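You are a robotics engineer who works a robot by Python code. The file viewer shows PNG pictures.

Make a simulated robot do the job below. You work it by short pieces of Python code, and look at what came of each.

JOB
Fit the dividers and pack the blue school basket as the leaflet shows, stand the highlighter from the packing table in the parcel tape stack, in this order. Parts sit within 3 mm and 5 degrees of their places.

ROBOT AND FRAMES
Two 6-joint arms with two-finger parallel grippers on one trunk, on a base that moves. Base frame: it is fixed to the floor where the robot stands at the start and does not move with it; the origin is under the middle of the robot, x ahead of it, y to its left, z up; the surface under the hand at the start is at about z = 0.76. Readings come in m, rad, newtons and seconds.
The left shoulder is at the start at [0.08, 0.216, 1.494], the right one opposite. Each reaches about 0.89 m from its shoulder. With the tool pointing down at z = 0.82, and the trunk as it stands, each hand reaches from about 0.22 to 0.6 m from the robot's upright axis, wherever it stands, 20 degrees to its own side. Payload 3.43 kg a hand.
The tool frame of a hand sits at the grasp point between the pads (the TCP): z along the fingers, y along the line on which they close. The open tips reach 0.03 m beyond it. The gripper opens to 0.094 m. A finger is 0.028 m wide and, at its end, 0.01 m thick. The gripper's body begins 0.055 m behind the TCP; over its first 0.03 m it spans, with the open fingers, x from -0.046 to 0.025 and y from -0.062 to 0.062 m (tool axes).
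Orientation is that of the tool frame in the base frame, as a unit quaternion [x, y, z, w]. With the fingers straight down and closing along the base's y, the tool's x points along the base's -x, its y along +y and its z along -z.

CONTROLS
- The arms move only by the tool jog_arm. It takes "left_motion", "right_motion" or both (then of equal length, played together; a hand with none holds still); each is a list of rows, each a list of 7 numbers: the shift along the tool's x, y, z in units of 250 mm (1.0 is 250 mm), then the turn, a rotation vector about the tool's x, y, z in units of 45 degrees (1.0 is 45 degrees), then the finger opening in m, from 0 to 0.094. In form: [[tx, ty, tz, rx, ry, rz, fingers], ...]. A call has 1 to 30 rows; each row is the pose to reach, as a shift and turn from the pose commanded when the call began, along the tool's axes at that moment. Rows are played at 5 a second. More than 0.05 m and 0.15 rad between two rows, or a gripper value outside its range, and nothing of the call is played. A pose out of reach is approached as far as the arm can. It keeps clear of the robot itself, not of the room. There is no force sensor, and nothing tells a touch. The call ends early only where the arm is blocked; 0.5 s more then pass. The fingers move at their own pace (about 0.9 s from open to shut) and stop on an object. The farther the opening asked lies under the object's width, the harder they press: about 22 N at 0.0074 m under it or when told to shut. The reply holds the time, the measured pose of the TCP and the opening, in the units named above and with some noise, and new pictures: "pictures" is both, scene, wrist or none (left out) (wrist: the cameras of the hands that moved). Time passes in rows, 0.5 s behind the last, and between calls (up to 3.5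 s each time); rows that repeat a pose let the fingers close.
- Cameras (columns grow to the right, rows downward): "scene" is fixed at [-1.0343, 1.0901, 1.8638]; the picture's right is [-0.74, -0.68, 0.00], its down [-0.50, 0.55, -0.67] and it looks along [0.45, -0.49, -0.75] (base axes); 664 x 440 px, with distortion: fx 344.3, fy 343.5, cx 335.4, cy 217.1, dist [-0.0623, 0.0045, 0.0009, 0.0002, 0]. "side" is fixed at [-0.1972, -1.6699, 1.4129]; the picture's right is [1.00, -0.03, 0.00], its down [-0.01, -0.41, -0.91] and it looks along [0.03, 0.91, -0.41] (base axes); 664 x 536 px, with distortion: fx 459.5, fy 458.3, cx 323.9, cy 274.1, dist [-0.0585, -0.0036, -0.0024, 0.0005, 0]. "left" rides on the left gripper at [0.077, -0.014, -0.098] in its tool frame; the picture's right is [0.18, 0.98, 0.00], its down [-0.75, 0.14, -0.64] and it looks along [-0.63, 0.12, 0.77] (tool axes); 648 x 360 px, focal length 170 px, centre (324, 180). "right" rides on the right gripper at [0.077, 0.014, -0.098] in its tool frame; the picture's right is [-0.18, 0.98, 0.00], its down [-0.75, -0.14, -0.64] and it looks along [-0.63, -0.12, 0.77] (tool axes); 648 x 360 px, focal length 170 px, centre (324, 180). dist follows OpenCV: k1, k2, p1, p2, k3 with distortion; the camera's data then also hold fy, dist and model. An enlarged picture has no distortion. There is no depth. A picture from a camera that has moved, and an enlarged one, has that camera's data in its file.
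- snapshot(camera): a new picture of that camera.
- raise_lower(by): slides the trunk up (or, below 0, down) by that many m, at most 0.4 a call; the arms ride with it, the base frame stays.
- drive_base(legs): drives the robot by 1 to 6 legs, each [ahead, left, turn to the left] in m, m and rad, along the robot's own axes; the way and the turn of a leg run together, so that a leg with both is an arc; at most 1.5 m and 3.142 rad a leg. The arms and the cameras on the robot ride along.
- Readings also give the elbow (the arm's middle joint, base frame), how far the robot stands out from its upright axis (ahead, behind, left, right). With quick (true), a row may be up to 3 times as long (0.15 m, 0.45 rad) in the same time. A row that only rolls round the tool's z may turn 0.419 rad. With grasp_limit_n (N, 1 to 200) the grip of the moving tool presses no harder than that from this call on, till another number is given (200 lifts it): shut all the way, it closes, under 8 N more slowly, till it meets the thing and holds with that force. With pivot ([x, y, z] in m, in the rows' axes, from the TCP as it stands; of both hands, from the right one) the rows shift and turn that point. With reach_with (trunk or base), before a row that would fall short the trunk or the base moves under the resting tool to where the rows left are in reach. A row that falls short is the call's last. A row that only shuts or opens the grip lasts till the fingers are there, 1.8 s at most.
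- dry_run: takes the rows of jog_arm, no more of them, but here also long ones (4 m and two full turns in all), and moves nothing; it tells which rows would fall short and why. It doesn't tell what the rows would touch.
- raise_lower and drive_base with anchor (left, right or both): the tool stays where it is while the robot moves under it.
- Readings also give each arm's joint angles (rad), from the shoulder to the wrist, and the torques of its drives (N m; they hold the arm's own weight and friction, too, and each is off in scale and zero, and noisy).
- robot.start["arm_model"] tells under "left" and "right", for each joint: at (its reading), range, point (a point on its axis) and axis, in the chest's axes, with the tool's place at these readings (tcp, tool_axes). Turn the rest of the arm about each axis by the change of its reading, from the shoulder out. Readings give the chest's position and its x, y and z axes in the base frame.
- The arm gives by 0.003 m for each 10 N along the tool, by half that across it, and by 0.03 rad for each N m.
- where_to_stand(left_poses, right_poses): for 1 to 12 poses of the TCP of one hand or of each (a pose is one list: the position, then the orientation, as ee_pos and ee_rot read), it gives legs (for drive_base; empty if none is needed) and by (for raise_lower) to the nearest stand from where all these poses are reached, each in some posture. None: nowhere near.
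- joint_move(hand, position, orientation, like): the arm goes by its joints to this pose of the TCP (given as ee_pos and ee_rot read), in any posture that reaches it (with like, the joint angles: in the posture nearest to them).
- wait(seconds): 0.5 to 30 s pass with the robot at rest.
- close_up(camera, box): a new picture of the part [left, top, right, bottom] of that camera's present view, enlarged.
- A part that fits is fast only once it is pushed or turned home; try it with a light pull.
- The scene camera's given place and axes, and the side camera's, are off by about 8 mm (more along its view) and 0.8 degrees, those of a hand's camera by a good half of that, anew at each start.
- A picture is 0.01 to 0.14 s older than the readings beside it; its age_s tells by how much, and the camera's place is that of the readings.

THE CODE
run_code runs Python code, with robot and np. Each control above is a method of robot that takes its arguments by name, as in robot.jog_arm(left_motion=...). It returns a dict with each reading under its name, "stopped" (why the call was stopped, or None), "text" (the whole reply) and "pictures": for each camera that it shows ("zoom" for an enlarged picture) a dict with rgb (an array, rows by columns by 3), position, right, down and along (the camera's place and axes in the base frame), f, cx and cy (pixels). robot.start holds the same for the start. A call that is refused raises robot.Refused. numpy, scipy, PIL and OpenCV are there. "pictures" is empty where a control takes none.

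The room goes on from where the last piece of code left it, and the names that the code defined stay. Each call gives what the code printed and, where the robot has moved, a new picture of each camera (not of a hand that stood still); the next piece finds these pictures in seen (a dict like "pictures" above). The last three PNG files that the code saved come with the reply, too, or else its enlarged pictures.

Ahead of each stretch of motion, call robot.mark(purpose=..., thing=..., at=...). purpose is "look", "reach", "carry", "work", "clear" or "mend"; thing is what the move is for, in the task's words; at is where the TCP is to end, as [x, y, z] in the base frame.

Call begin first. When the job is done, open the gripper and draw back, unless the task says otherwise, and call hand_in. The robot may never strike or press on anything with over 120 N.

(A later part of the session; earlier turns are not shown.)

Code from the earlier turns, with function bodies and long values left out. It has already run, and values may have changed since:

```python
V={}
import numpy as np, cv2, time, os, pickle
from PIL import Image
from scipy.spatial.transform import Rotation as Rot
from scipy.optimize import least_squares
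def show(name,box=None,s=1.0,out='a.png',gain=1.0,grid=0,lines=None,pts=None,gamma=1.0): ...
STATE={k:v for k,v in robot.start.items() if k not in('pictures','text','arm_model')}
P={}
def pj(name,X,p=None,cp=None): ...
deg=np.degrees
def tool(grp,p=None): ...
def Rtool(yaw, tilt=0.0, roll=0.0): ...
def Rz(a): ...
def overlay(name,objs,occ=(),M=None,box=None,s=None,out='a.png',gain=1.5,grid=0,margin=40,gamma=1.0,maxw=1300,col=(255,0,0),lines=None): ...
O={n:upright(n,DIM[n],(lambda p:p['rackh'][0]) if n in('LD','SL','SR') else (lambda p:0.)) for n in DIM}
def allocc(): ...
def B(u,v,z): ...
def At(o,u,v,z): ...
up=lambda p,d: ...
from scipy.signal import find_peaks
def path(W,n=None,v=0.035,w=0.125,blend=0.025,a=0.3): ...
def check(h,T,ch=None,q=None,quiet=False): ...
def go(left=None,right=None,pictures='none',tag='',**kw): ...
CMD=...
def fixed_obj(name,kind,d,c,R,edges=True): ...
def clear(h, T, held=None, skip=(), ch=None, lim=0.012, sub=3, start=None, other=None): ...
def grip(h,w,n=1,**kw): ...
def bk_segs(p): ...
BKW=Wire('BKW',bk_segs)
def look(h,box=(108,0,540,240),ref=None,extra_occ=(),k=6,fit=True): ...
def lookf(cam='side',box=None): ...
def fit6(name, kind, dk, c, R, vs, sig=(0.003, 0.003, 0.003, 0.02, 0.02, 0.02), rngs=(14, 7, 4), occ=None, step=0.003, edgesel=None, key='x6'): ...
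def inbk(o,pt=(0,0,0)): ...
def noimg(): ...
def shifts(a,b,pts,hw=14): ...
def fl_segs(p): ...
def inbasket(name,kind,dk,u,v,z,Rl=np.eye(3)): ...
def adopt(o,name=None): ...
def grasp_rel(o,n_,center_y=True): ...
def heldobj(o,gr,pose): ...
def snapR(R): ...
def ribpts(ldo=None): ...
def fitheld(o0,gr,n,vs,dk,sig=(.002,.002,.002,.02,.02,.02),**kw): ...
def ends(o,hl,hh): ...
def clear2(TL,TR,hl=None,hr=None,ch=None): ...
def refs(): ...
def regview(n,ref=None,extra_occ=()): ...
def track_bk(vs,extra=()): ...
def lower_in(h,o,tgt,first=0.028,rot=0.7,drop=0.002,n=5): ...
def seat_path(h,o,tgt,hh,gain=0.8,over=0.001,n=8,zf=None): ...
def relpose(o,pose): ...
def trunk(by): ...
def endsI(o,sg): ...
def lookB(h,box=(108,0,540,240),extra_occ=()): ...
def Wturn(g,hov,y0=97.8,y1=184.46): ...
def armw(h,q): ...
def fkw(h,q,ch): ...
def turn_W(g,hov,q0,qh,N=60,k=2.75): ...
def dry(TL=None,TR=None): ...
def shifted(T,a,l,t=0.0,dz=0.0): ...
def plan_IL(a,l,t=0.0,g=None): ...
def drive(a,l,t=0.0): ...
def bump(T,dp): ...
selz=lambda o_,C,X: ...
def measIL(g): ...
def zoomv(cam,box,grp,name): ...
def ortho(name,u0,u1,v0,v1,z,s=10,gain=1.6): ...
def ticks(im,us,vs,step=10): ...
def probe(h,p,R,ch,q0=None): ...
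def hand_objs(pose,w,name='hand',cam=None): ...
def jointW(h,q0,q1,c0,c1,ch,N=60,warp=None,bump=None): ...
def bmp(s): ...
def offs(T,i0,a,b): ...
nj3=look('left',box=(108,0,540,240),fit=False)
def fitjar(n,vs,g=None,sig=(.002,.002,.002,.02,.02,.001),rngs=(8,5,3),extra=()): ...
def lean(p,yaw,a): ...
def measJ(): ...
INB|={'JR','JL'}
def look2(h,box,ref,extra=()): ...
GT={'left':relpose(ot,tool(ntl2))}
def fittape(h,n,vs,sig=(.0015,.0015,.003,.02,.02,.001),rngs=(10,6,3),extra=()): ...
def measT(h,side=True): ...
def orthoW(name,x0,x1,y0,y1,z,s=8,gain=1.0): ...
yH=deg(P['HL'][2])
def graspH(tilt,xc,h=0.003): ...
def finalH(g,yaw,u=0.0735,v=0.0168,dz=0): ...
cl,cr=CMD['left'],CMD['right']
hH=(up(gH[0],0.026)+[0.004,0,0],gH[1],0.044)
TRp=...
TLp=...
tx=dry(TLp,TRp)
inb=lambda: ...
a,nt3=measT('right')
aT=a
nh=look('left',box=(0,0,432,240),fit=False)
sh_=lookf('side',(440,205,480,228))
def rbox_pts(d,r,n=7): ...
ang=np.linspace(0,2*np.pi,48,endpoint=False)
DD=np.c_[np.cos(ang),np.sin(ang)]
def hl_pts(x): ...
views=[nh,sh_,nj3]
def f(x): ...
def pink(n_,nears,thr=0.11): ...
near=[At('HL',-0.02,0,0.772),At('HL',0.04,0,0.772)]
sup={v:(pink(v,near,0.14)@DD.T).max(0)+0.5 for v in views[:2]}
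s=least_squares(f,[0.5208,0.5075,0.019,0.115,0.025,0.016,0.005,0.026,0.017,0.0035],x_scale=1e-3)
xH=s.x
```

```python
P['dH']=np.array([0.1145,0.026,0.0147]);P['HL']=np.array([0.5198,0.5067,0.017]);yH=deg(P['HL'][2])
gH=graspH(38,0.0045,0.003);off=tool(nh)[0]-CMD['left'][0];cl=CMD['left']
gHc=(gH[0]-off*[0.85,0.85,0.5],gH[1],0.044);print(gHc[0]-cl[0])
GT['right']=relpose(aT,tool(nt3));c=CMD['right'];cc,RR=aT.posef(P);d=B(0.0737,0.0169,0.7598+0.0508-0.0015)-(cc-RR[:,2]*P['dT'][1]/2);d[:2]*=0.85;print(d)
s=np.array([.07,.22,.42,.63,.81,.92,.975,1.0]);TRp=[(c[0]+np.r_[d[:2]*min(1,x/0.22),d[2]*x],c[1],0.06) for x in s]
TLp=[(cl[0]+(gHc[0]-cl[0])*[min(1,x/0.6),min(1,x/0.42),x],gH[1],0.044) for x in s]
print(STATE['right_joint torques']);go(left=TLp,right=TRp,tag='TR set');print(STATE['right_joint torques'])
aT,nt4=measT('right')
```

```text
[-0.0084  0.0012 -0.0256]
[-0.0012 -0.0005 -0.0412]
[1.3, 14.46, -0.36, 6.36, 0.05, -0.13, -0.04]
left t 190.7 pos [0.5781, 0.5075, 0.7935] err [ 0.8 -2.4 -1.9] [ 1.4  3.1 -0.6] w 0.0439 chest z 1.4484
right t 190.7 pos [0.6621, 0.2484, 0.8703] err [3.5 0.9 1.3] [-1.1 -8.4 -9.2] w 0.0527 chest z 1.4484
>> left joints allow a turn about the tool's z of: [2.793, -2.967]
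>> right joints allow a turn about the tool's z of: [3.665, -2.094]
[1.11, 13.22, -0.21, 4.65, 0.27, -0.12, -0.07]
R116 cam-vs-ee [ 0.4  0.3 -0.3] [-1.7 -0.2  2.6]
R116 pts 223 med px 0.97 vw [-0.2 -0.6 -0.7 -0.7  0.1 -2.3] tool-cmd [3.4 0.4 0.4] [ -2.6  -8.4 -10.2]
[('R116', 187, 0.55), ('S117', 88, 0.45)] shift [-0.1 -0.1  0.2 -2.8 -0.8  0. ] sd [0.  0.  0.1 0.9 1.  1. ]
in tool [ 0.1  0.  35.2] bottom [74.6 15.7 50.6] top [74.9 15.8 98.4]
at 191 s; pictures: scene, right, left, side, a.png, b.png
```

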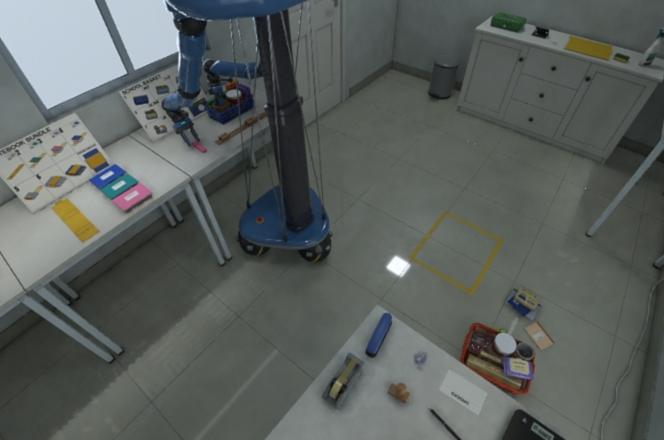

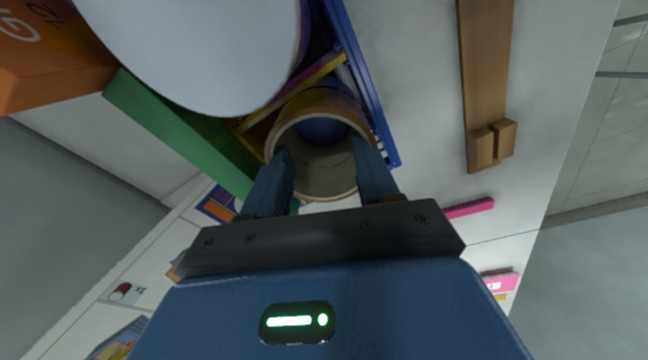

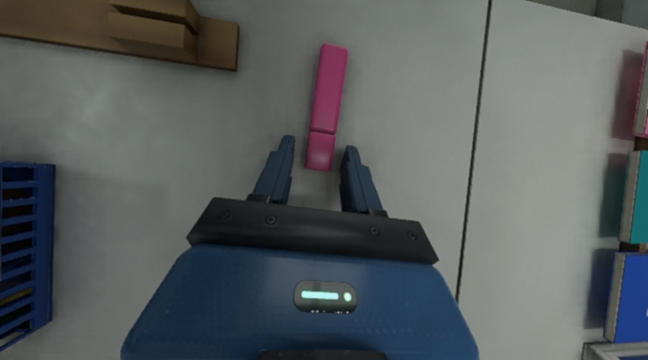

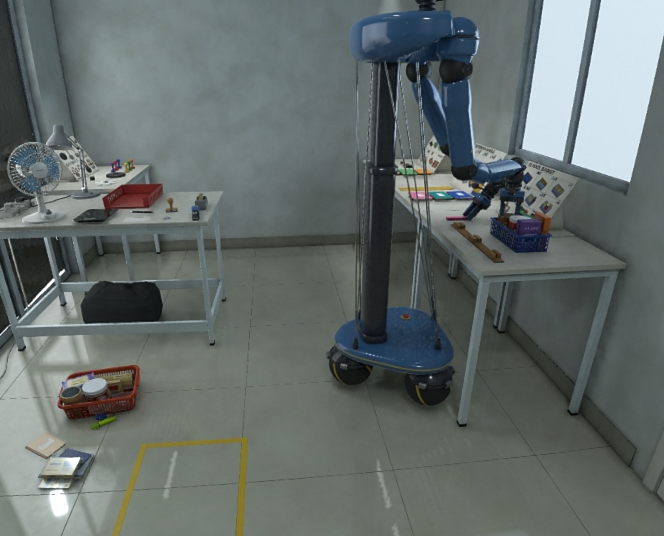

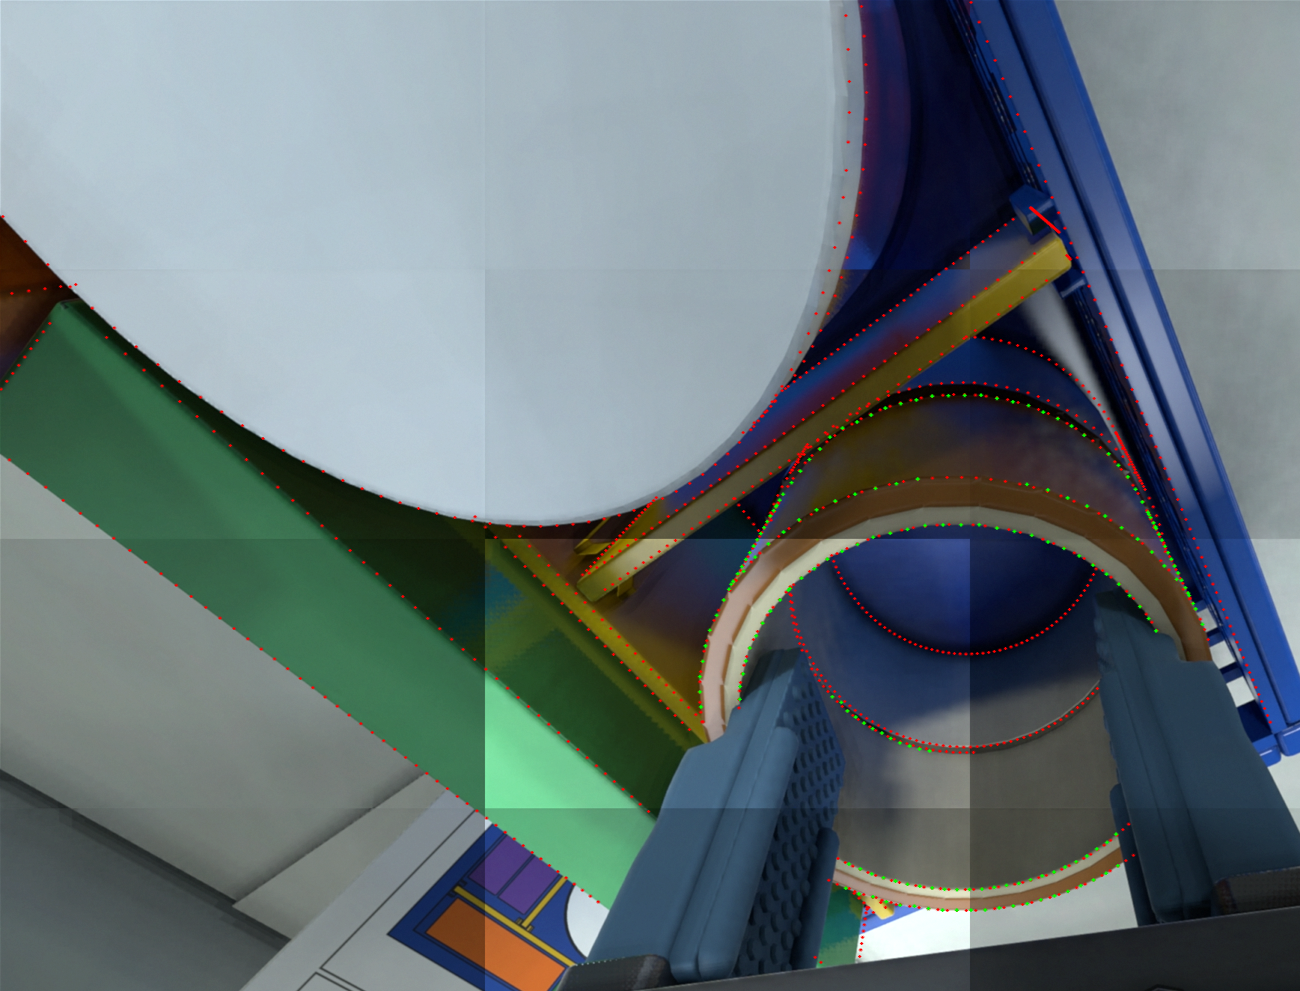

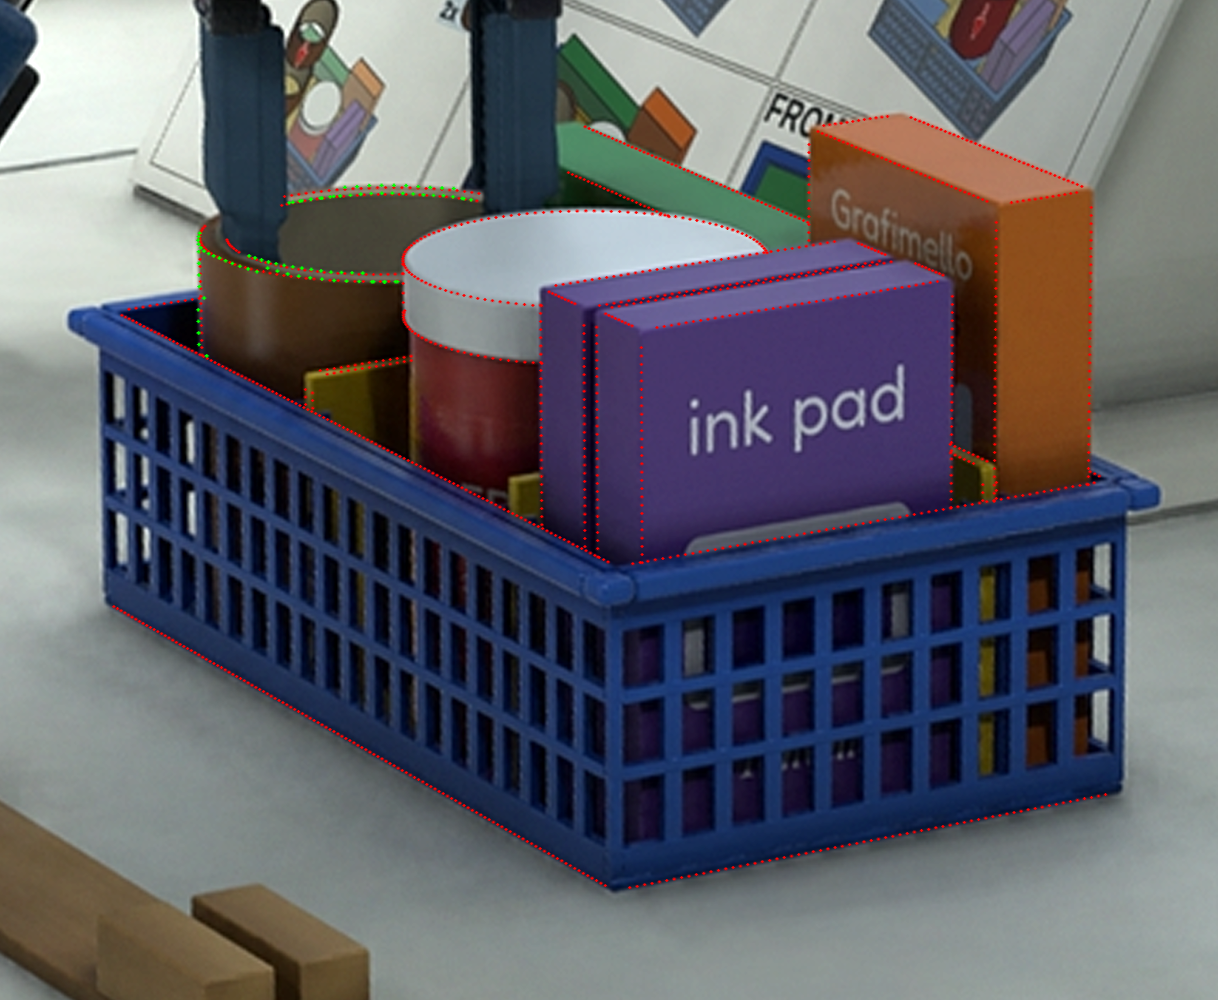

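```python
GT['right']=relpose(aT,tool(nt4));c=CMD['right'];d=B(-0.0010,0.0010,0.001)-B(0,0,0)
go(right=[(c[0]+d,c[1],0.06)],tag='TR trim')
aT,nt5=measT('right')
```

```text
right t 194.4 pos [0.6598, 0.2459, 0.8707] err [ 2.1 -0.6  0.7] [ 0.5 -7.2 -9.2] w 0.0527 chest z 1.4484
>> right joints allow a turn about the tool's z of: [3.665, -2.094]
R118 cam-vs-ee [ 0.7  0.7 -0.7] [-0.9  0.1  0.7]
R118 pts 215 med px 0.90 vw [-0.3 -0.2 -0.1 -1.4  2.3 -0.6] tool-cmd [ 2.2 -0.4  0.2] [-1.4 -4.9 -9.4]
[('R118', 186, 0.58), ('S119', 89, 0.53)] shift [ 0.   0.  -0.1 -0.3 -1.3  0. ] sd [0.  0.  0.1 0.8 1.1 1. ]
in tool [ 0.   0.  35.3] bottom [73.  18.2 51.3] top [73.2 18.2 99.1]
at 195 s; pictures: scene, side, a.png, b.png
```

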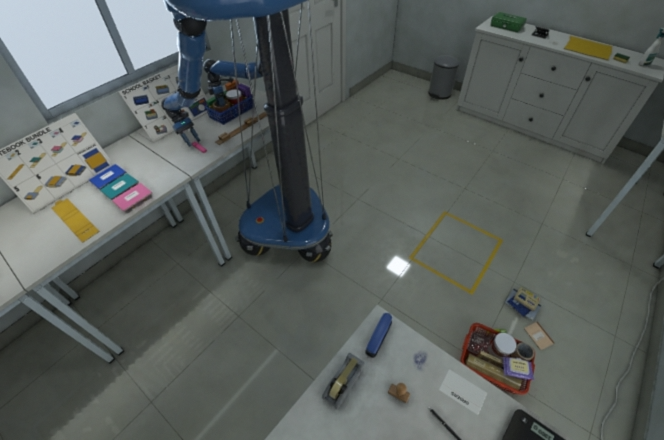

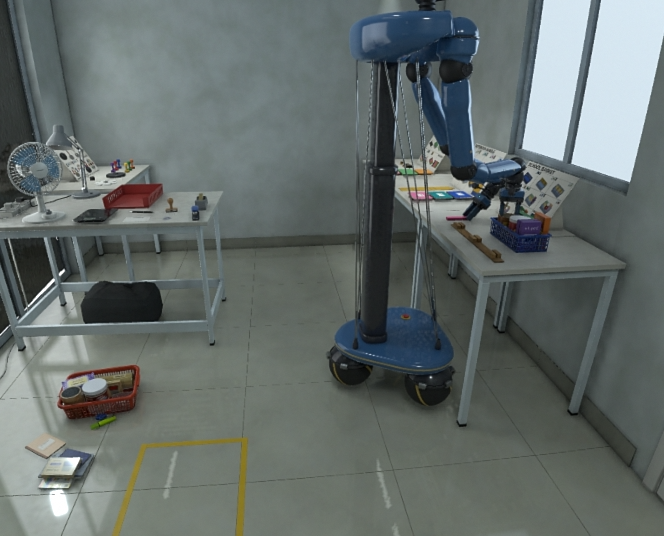

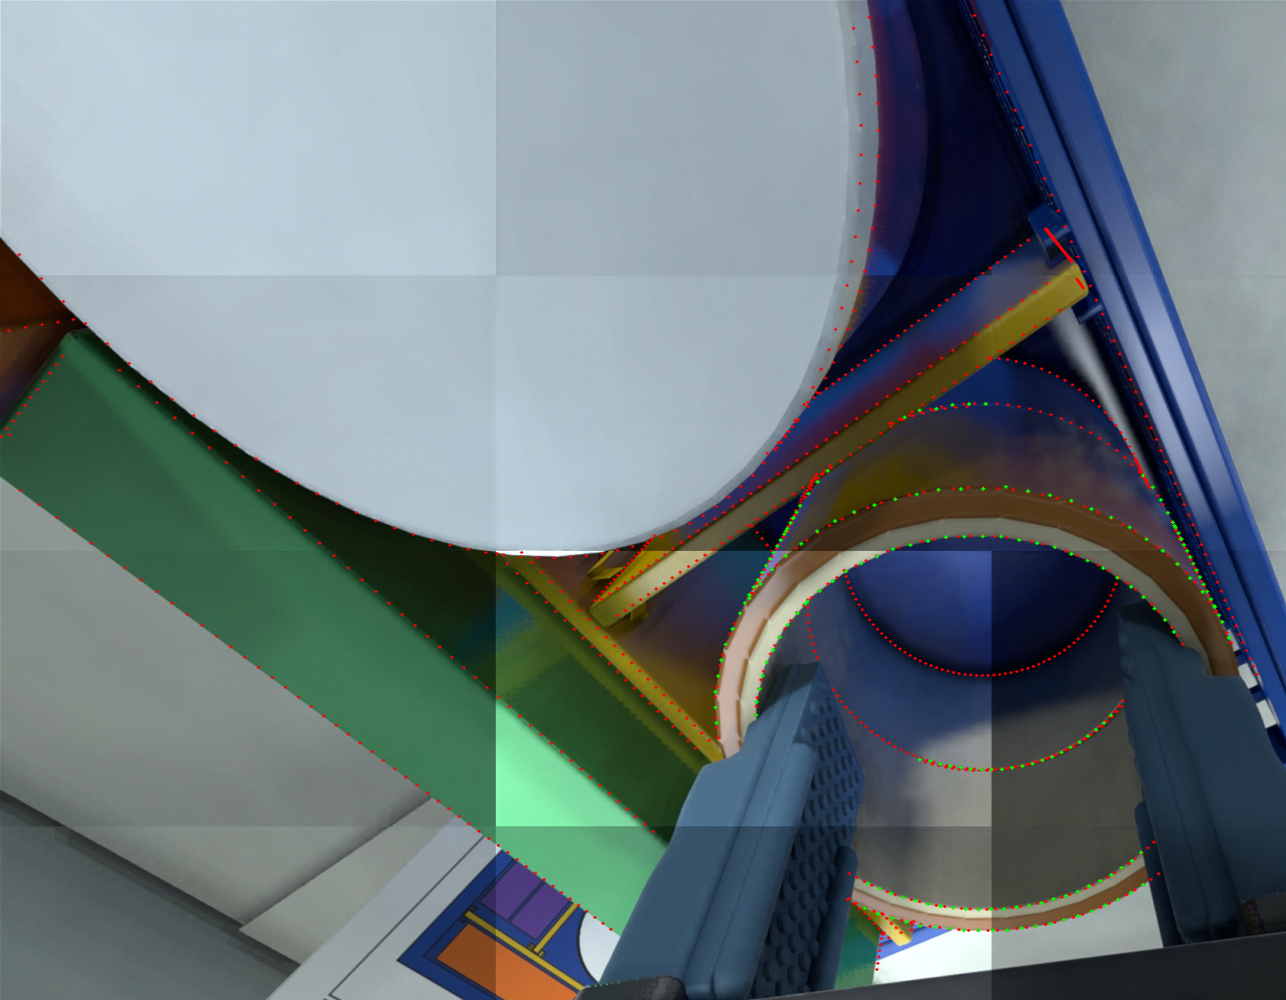

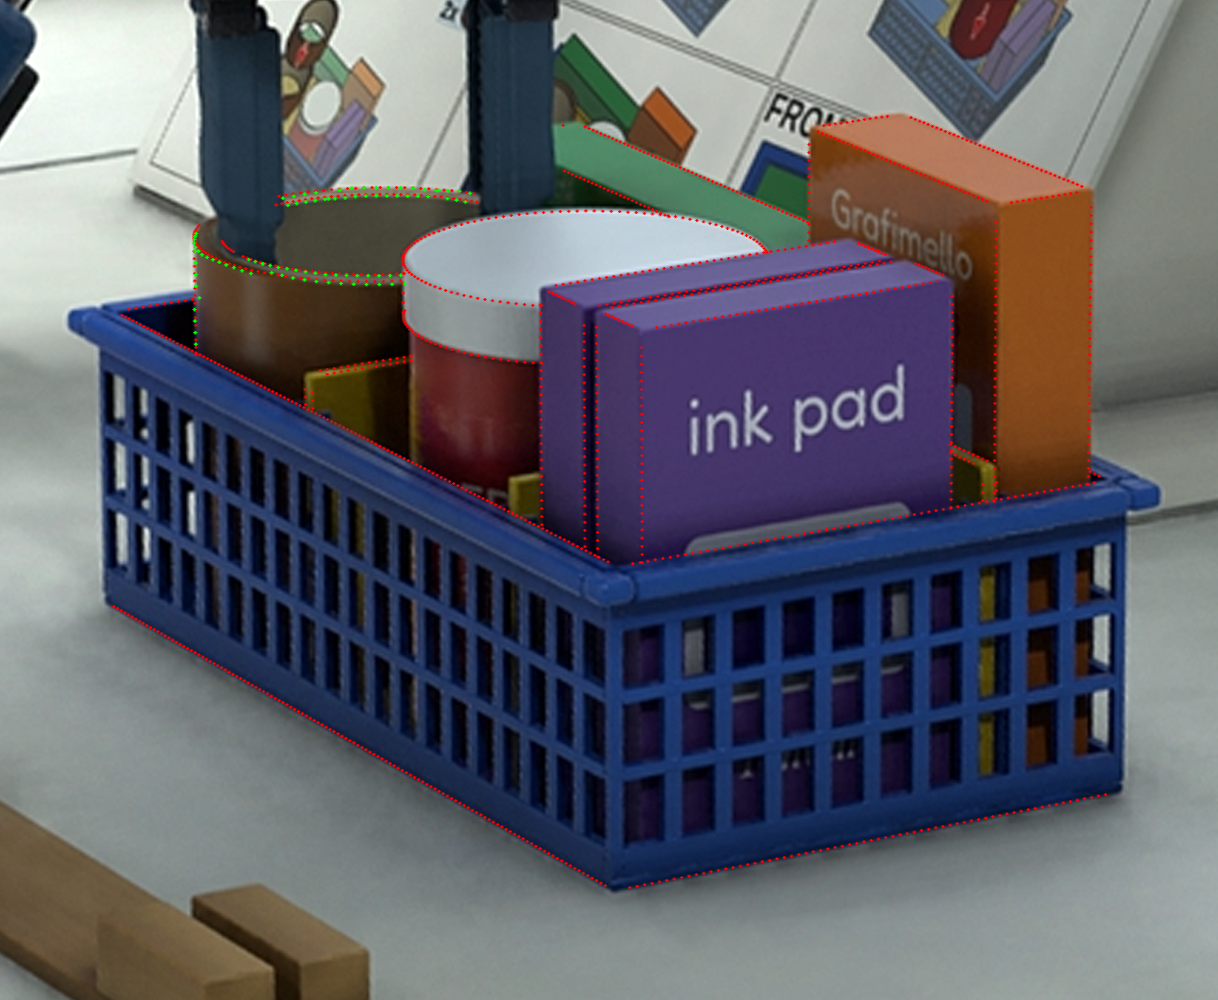

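```python
O['TR']=inbasket('TR','cyl','dT',0.0731,0.0181,0.003+P['dT'][1]*1.5);INB.add('TR')
nh2=look('left',box=(0,0,432,240),fit=False);regview(nh2,ref=refs())
def fitHL(n_,t,R,c0,R0,sig,vs=None,thr=0.14,verbose=True):
    # silhouette fit of the rounded model; (c0,R0) first guess in the base frame
    Xl=hl_pts(xH);vs=vs or [n_];sup={}
    for v in vs: sup[v]=(pink(v,[c0+R0@[-0.02,0,0],c0+R0@[0.04,0,0]],thr)@DD.T).max(0)+0.5
    def f(x):
        X=Xl@(R0@Rot.from_rotvec(x[3:]).as_matrix()).T+c0+R0@x[:3]
        return np.r_[np.concatenate([((pj(v,X)@DD.T).max(0)-sup[v]) for v in sup]),x/np.array(sig)]
    s=least_squares(f,np.zeros(6),x_scale=1e-3,loss='soft_l1');c=c0+R0@s.x[:3];Ro=R0@Rot.from_rotvec(s.x[3:]).as_matrix()
    print('shift',(s.x*1000).round(1),'res',np.abs(s.fun).mean().round(2),'in tool',(R.T@(c-t)*1000).round(1))
    return fixed_obj('HL','box',P['dH'],c,Ro)
t,R=tool(nh2);oH=fitHL(nh2,t,R,*O['HL'].posef(P),sig=(.003,.003,.0005,.002,.002,.02))
cH,RH=oH.posef(P);print('lowest corner from cap end / side / above table',((RH.T@(t+R@[-0.014,0,0.03]-cH)+[-P['dH'][0]/2,0,P['dH'][2]/2])*1000).round(1))
overlay(nh2,[oH],out='a.png',gain=1.4,margin=200)
c=CMD['right'];s1=(c[0],c[1],0.034);pk=(np.array([0.70,0.02,0.975]),Rtool(78,-22),0.034)
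TRp=path([s1,(up(c[0],0.05),c[1],0.034),(np.array([0.67,0.17,0.965]),Rtool(76,-6),0.034),pk],blend=0.02,v=0.034,a=0.35)
clear('right',TRp,start=s1,lim=0.03);print(dry(None,TRp))
```

```text
L120 cam-vs-ee [ 1.8  0.6 -0.3] [-0.5  0.6  0.4]
L120 pts 19 med px 0.25 vw [ 0.3 -0.3  0.4 -0.2 -0.4 -0.2] tool-cmd [ 2.2 -2.4 -1.5] [1.6 3.  1.3]
shift [-0.5  0.3 -0.   0.1  0.5  0.1] res 0.38 in tool [30.8  0.6 58.3]
lowest corner from cap end / side / above table [-4.6 -0.5  1.9]
right 10 rows; joint margin 0.11 ik err 0.0000 max step 0.13 end [  19    8  102   23 -109  -85]
   {('finger', 'LD'): (21.9, 0.3), ('finger', 'SL'): (26.1, 0.3), ('finger', 'NB'): (19.2, 0.3), ('finger', 'TR'): (5.1, 0.3), ('finger', 'wl'): (17.6, 0.3), ('finger', 'we'): (28.2, 0.3), ('finger', 'rl'): (17.6, 0.3), ('finger', 're'): (28.2, 0.3), ('finger', 'JL'): (29.3, 2.7)}
every row is in reach
at 198 s; pictures: scene, side, a.png
```

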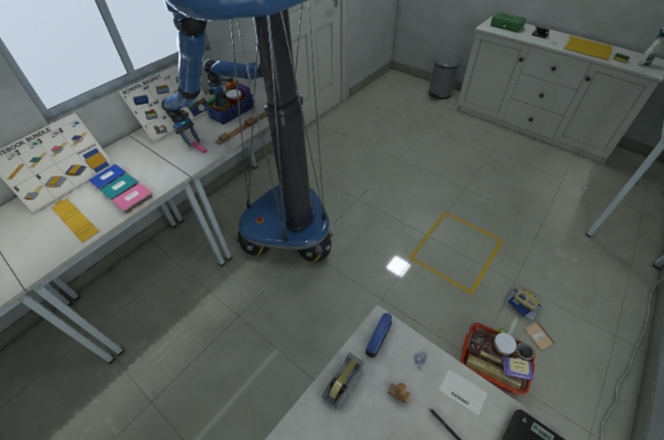

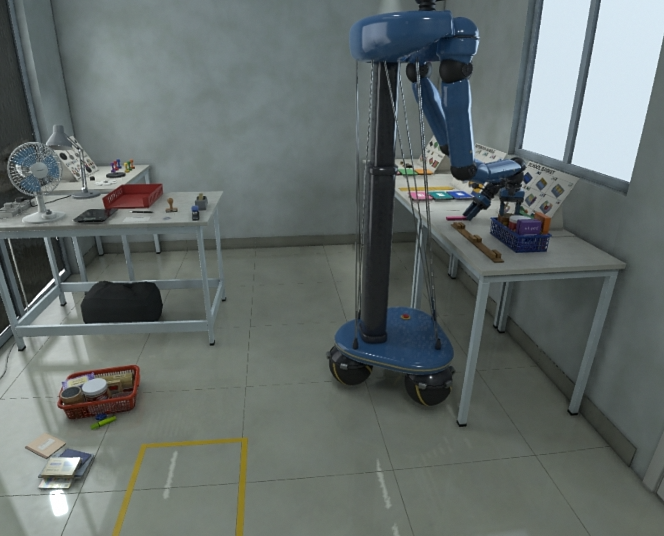

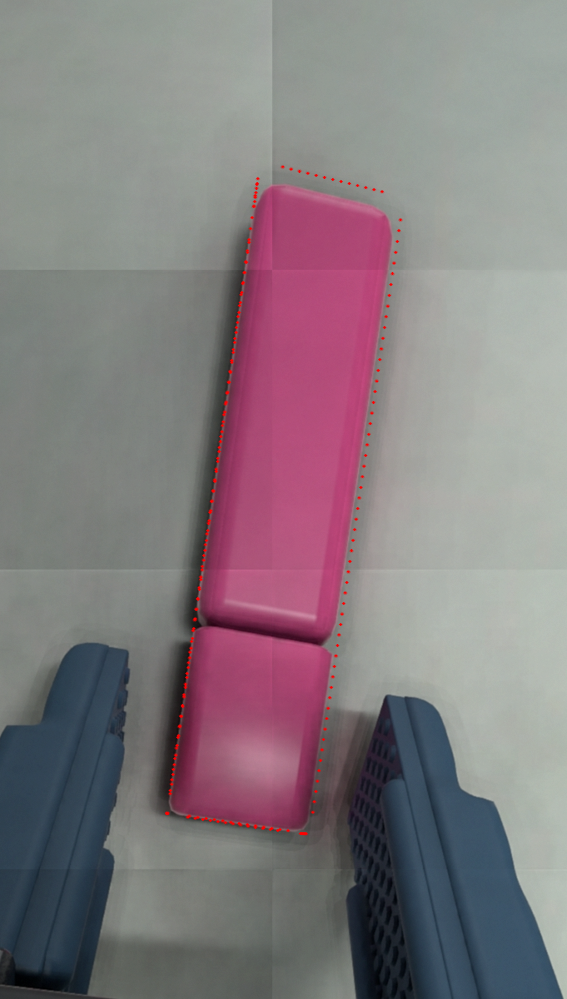

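```python
robot.mark(purpose='clear',thing='second parcel tape roll',at=[float(x) for x in pk[0]])
grip('right',0.034);assert STATE['right_width']<0.04
go(right=TRp,tag='TR clear')
inb=lambda:[O[k] for k in('PB','NB','IL','IR','SL','SR','LD','JL','TL','TR') if k in O]
nv=look('right',box=(108,0,540,240),fit=False);regview(nv,ref=refs()+[O[k] for k in('PB','NB','IL','IR','JL')]);sv=lookf('side',(480,170,570,262))
cc,RR=O['TR'].posef(P);ot,M=fit6('TR','cyl','dT',cc,RR,[nv,sv],sig=(.002,.002,.001,.005,.005,.001),rngs=(8,5,3),occ=allocc());print(inbk(ot).round(1))
overlay(nv,[BKW]+inb(),occ=allocc(),out='a.png',gain=1.4);overlay(sv,[BKW]+inb(),occ=allocc(),out='b.png',gain=1.4)
```

```text
right t 199.1 pos [0.6603, 0.2468, 0.8683] err [ 2.6  0.3 -1.7] [ 0.5 -7.2 -9.2] w 0.0337 chest z 1.4485
>> right joints allow a turn about the tool's z of: [3.665, -2.094]
right t 201.6 pos [0.7026, 0.0172, 0.9748] err [ 2.6 -2.8 -0.2] [ 2.4 -0.3  1.5] w 0.0337 chest z 1.4485
>> right joints allow a turn about the tool's z of: [4.363, -1.396]
R121 cam-vs-ee [-0.7  0.9  0.4] [-0.2 -1.  -3. ]
R121 pts 302 med px 0.58 vw [ 0.   0.2 -0.7  0.6  1.6 -0.4] tool-cmd [ 2.3 -2.2 -0.8] [ 2.9  0.8 -0.4]
TR [('R121', 91, 0.22), ('S122', 129, 0.27)] shift [-0.7 -0.4  0.2  0.5  4.   0. ] sd [0.3 0.1 0.1 2.5 2.2 1. ]
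[72.4 17.7 74.9]
at 202 s; pictures: scene, right, side, a.png, b.png
```

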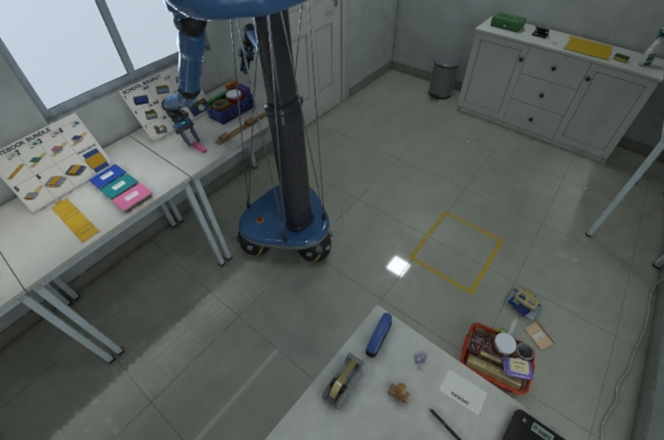

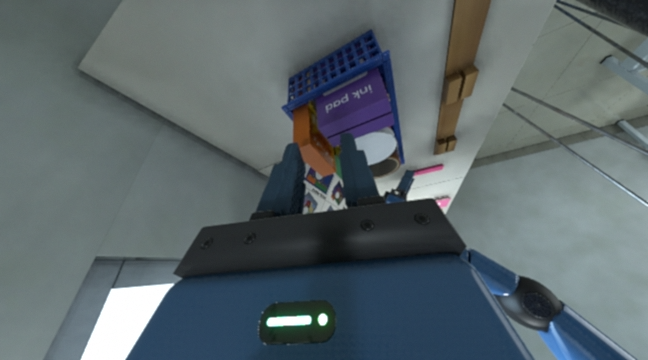

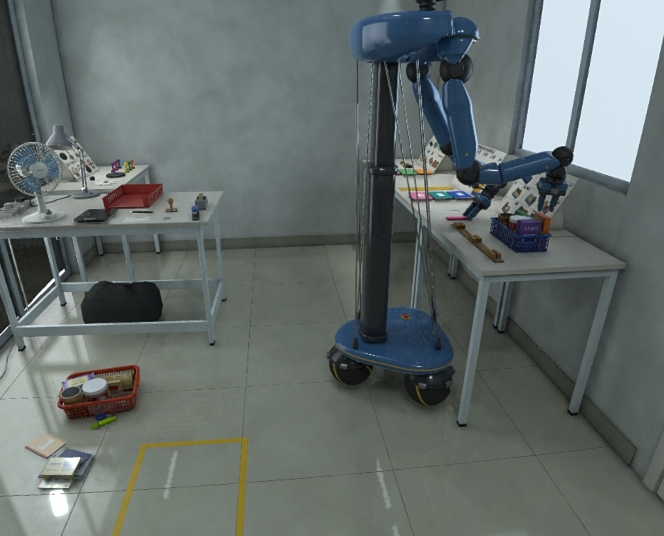

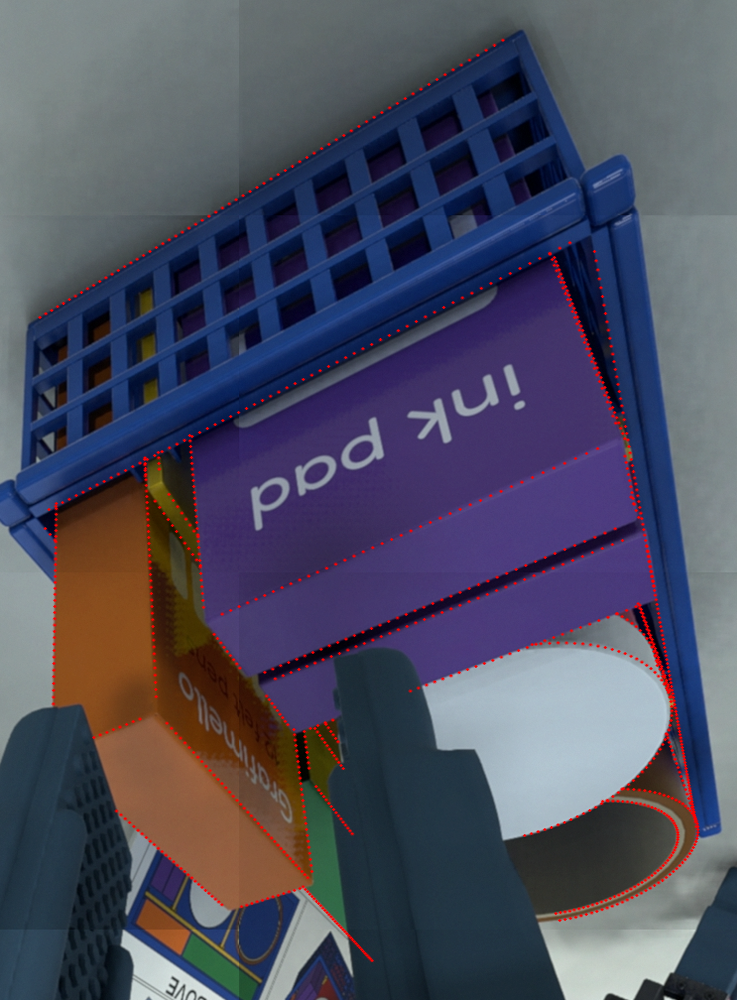

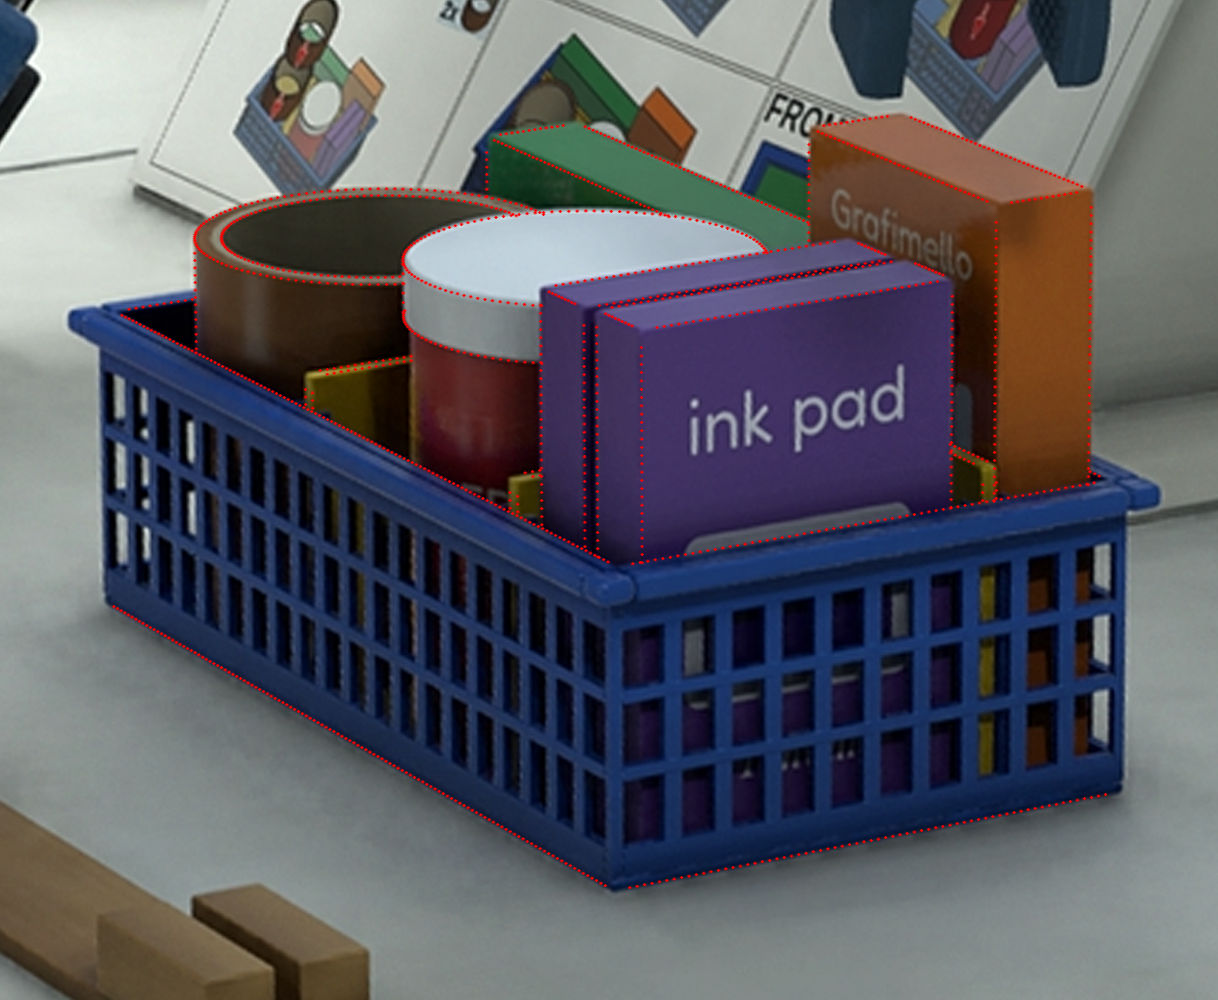

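```python
print(V['L100']['rgb'].shape)
show('L100',box=(1280,540,2080,1160),s=1.6,out='a.png',gain=1.6,grid=100)
```

```text
(1440, 2592, 3)
at 202 s; pictures: a.png
```

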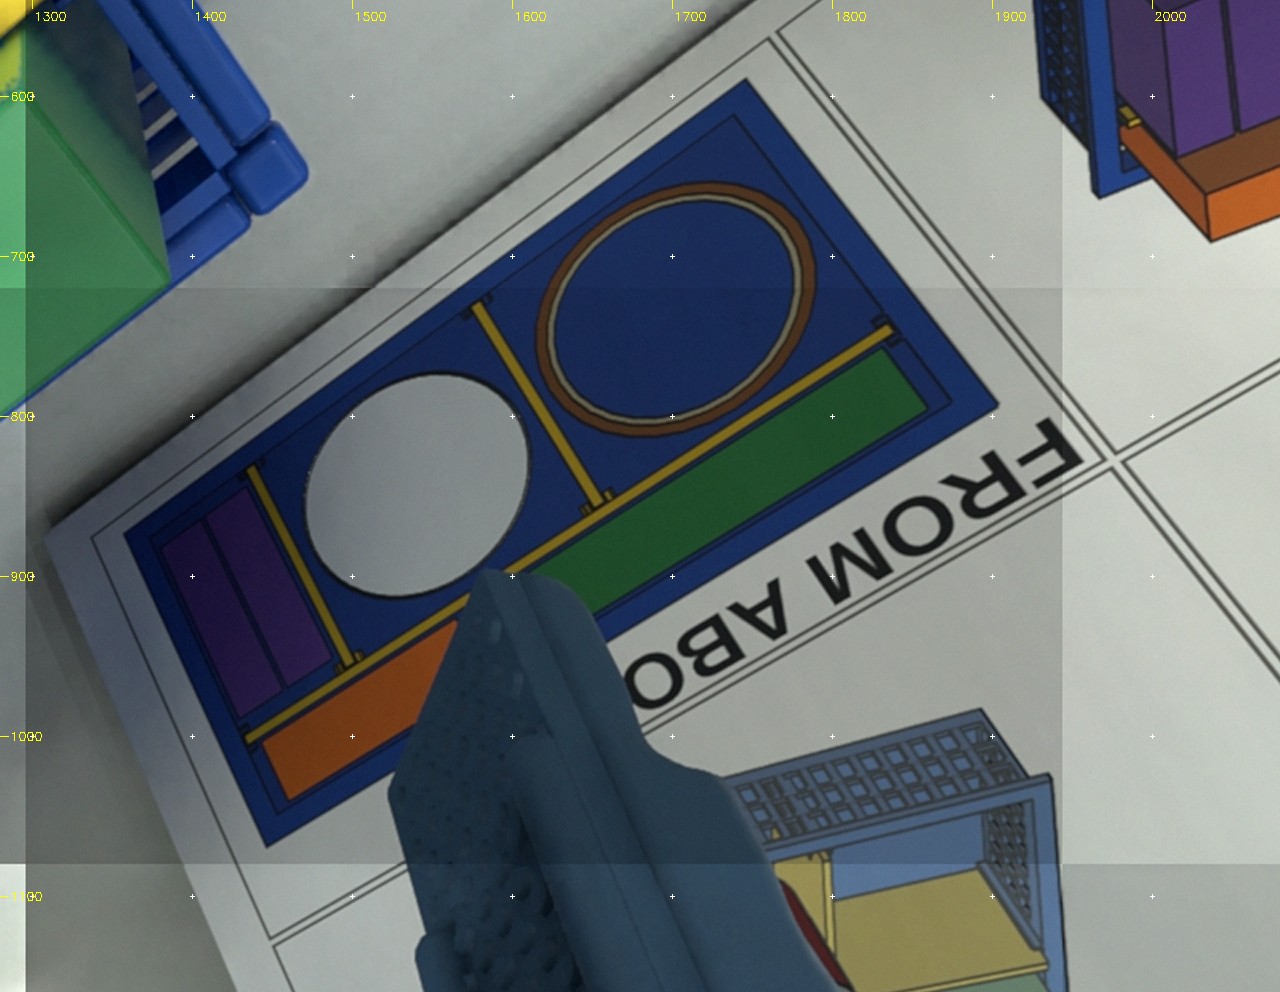

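```python
src=np.array([(734,114),(952,402),(276,815),(149,540)])/1.6+[1280,540]
hu,hv_=122.15,64.85;dst=np.array([(hu,hv_),(hu,-hv_),(-hu,-hv_),(-hu,hv_)])
def rectify(src):
    Hm=cv2.getPerspectiveTransform(dst.astype(np.float32),src.astype(np.float32));us=np.arange(135,-135,-0.2);vs=np.arange(-77,77,0.2);U,Vv=np.meshgrid(us,vs)
    q=cv2.perspectiveTransform(np.dstack([U,Vv]).reshape(-1,1,2),Hm).reshape(U.shape+(2,)).astype(np.float32)-0.5
    return cv2.remap(V['L100']['rgb'],q[...,0],q[...,1],cv2.INTER_CUBIC),us,vs,Hm
im,us,vs,Hm=rectify(src);Image.fromarray(ticks(np.clip(im*2.0,0,255).astype(np.uint8),us,vs)).save('a.png')
def darks(pr,ax):
    g=cv2.GaussianBlur(pr.max(1)[:,None],(1,5),1.2)[:,0];pk,_=find_peaks(-g,prominence=4);return [round(float(ax[i]),1) for i in pk]
for v in(0,17,40,-48): y=np.argmin(abs(vs-v));print('v',v,darks(im[y-8:y+8].astype(float).mean(0),us))
for u in(-110,-88,-25,74,100): x=np.argmin(abs(us-u));print('u',u,darks(im[:,x-8:x+8].astype(float).mean(1),vs))
```

```text
v 0 [130.8, 122.0, 115.0, 111.0, 107.6, 41.0, 37.6, 33.6, 26.8, 22.4, 14.0, -62.8, -71.2, -75.6, -77.8, -98.2, -119.6, -130.0]
v 17 [130.6, 122.0, 118.4, 114.6, 111.8, 36.6, 33.8, 30.2, 26.6, 22.4, 18.0, -66.6, -71.2, -75.6, -77.8, -98.2, -119.8, -130.2]
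v 40 [130.6, 122.0, 111.8, 107.8, 103.8, 44.4, 40.0, 36.4, 26.6, 22.2, 11.0, -61.2, -71.2, -75.6, -77.8, -99.4, -119.8, -130.2]
v -48 [130.8, 122.2, 116.4, -9.6, -21.0, -43.4, -116.0, -121.6, -130.0]
u -110 [-73.4, -63.2, -35.2, -30.6, -24.0, 58.6, 65.4, 73.8]
u -88 [-73.4, -63.2, -35.2, -30.6, -24.0, 58.6, 65.4, 73.8]
u -25 [-54.2, -31.0, -25.0, 59.4, 65.2, 73.6]
u 74 [-73.6, -65.0, -63.0, -37.0, -35.2, -30.8, -27.4, -23.6, -20.8, 54.6, 57.6, 61.2, 64.8, 73.2]
u 100 [-73.6, -65.0, -63.0, -37.0, -35.4, -30.8, -18.6, -14.6, -10.4, 44.2, 48.2, 52.6, 64.8, 73.2]
at 202 s; pictures: a.png
```

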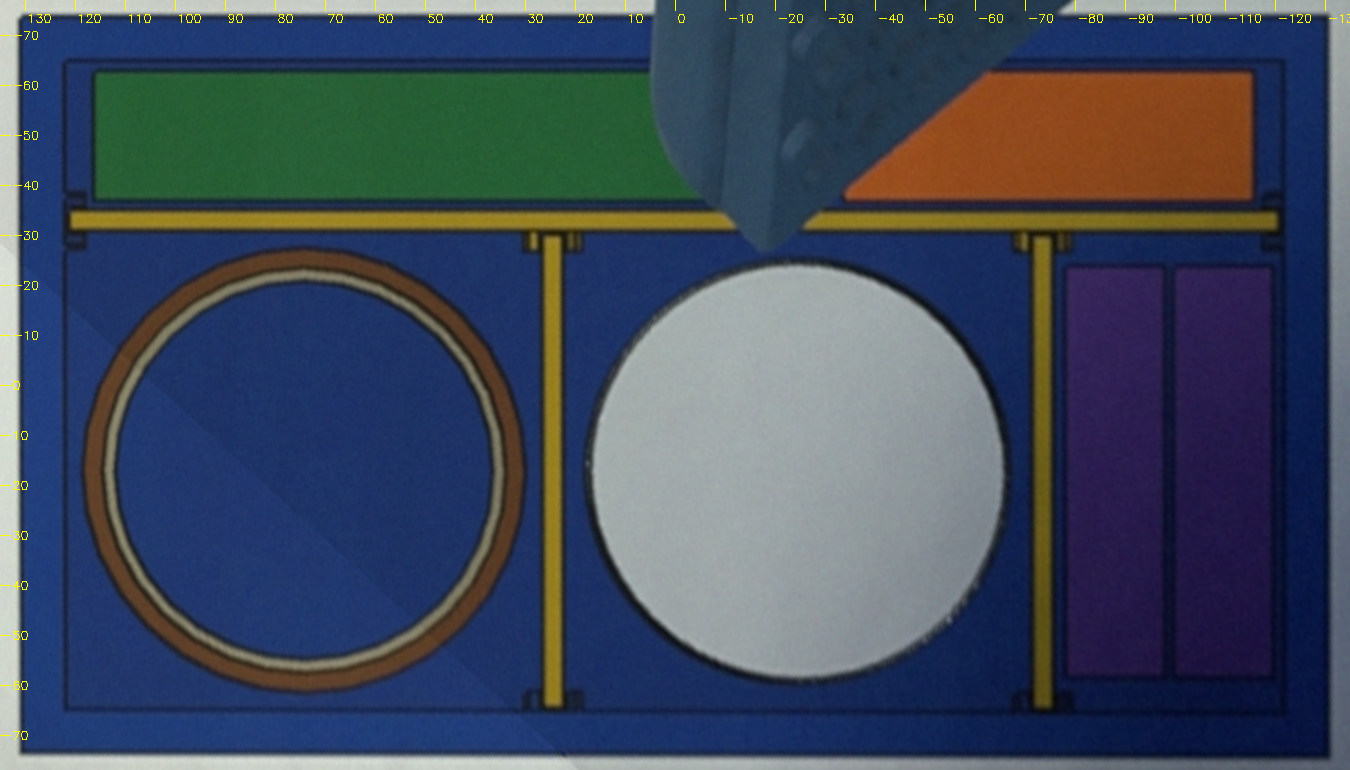

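```python
O['TR']=inbasket('TR','cyl','dT',0.0728,0.0179,0.003+P['dT'][1]*1.5)
robot.mark(purpose='reach',thing='highlighter',at=[float(x) for x in CMD['left'][0]])
GH=relpose(oH,tool(nh2));GH[0][1]=0
grip('left',0.0);assert 0.023<STATE['left_width']<0.031,STATE['left_width']
c=CMD['left'];fH=finalH(gH,-25,0.0728,0.0179)
robot.mark(purpose='carry',thing='highlighter',at=[float(x) for x in fH[0]])
e=(c[0]+[0.0,-0.002,0.022],Rtool(yH,33),0.0);T=path([c,e],n=4,a=0.5);check('left',T)
go(left=T,tag='HL lift');HL0=O.pop('HL')
nh3=look('left',box=(216,0,432,240),fit=False);sh3=lookf('side',(440,195,490,228));t,R=tool(nh3)
oH=fitHL(nh3,t,R,t+R@GH[0],R@GH[1],sig=(.002,.001,.002,.01,.03,.02),vs=[nh3,sh3][:1]);print(relpose(oH,(t,R))[1].round(3),'\n',GH[1].round(3))
overlay(nh3,[oH],out='a.png',gain=1.4,margin=200);overlay(sh3,[oH],out='b.png',gain=1.2,margin=100)
```

```text
left t 202.5 pos [0.5783, 0.5078, 0.7939] err [ 1.  -2.1 -1.5] [ 0.7  3.1 -8.8] w 0.0256 chest z 1.4486
>> left joints allow a turn about the tool's z of: [2.793, -2.967]
left 4 rows; joint margin 0.13 ik err 0.0000 max step 0.10 end [   0   15   60   -2 -108   -4]
left t 203.7 pos [0.5784, 0.5062, 0.817] err [ 1.1 -1.7 -0.4] [-1.8 -0.1 -1.9] w 0.0256 chest z 1.4485
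>> left joints allow a turn about the tool's z of: [2.793, -2.967]
L123 cam-vs-ee [ 0.2 -0.7 -1.7] [ 0.4 -0.  -1.1]
shift [ -1.    0.8  -6.3 -21.2 123.9  18.1] res 0.86 in tool [27.7  0.8 63.9]
[[-0.857  0.001  0.516]
 [ 0.015  1.     0.024]
 [-0.515  0.028 -0.856]] 
 [[-0.786 -0.002  0.618]
 [-0.001  1.     0.002]
 [-0.618  0.    -0.786]]
at 204 s; pictures: scene, left, side, a.png, b.png
```

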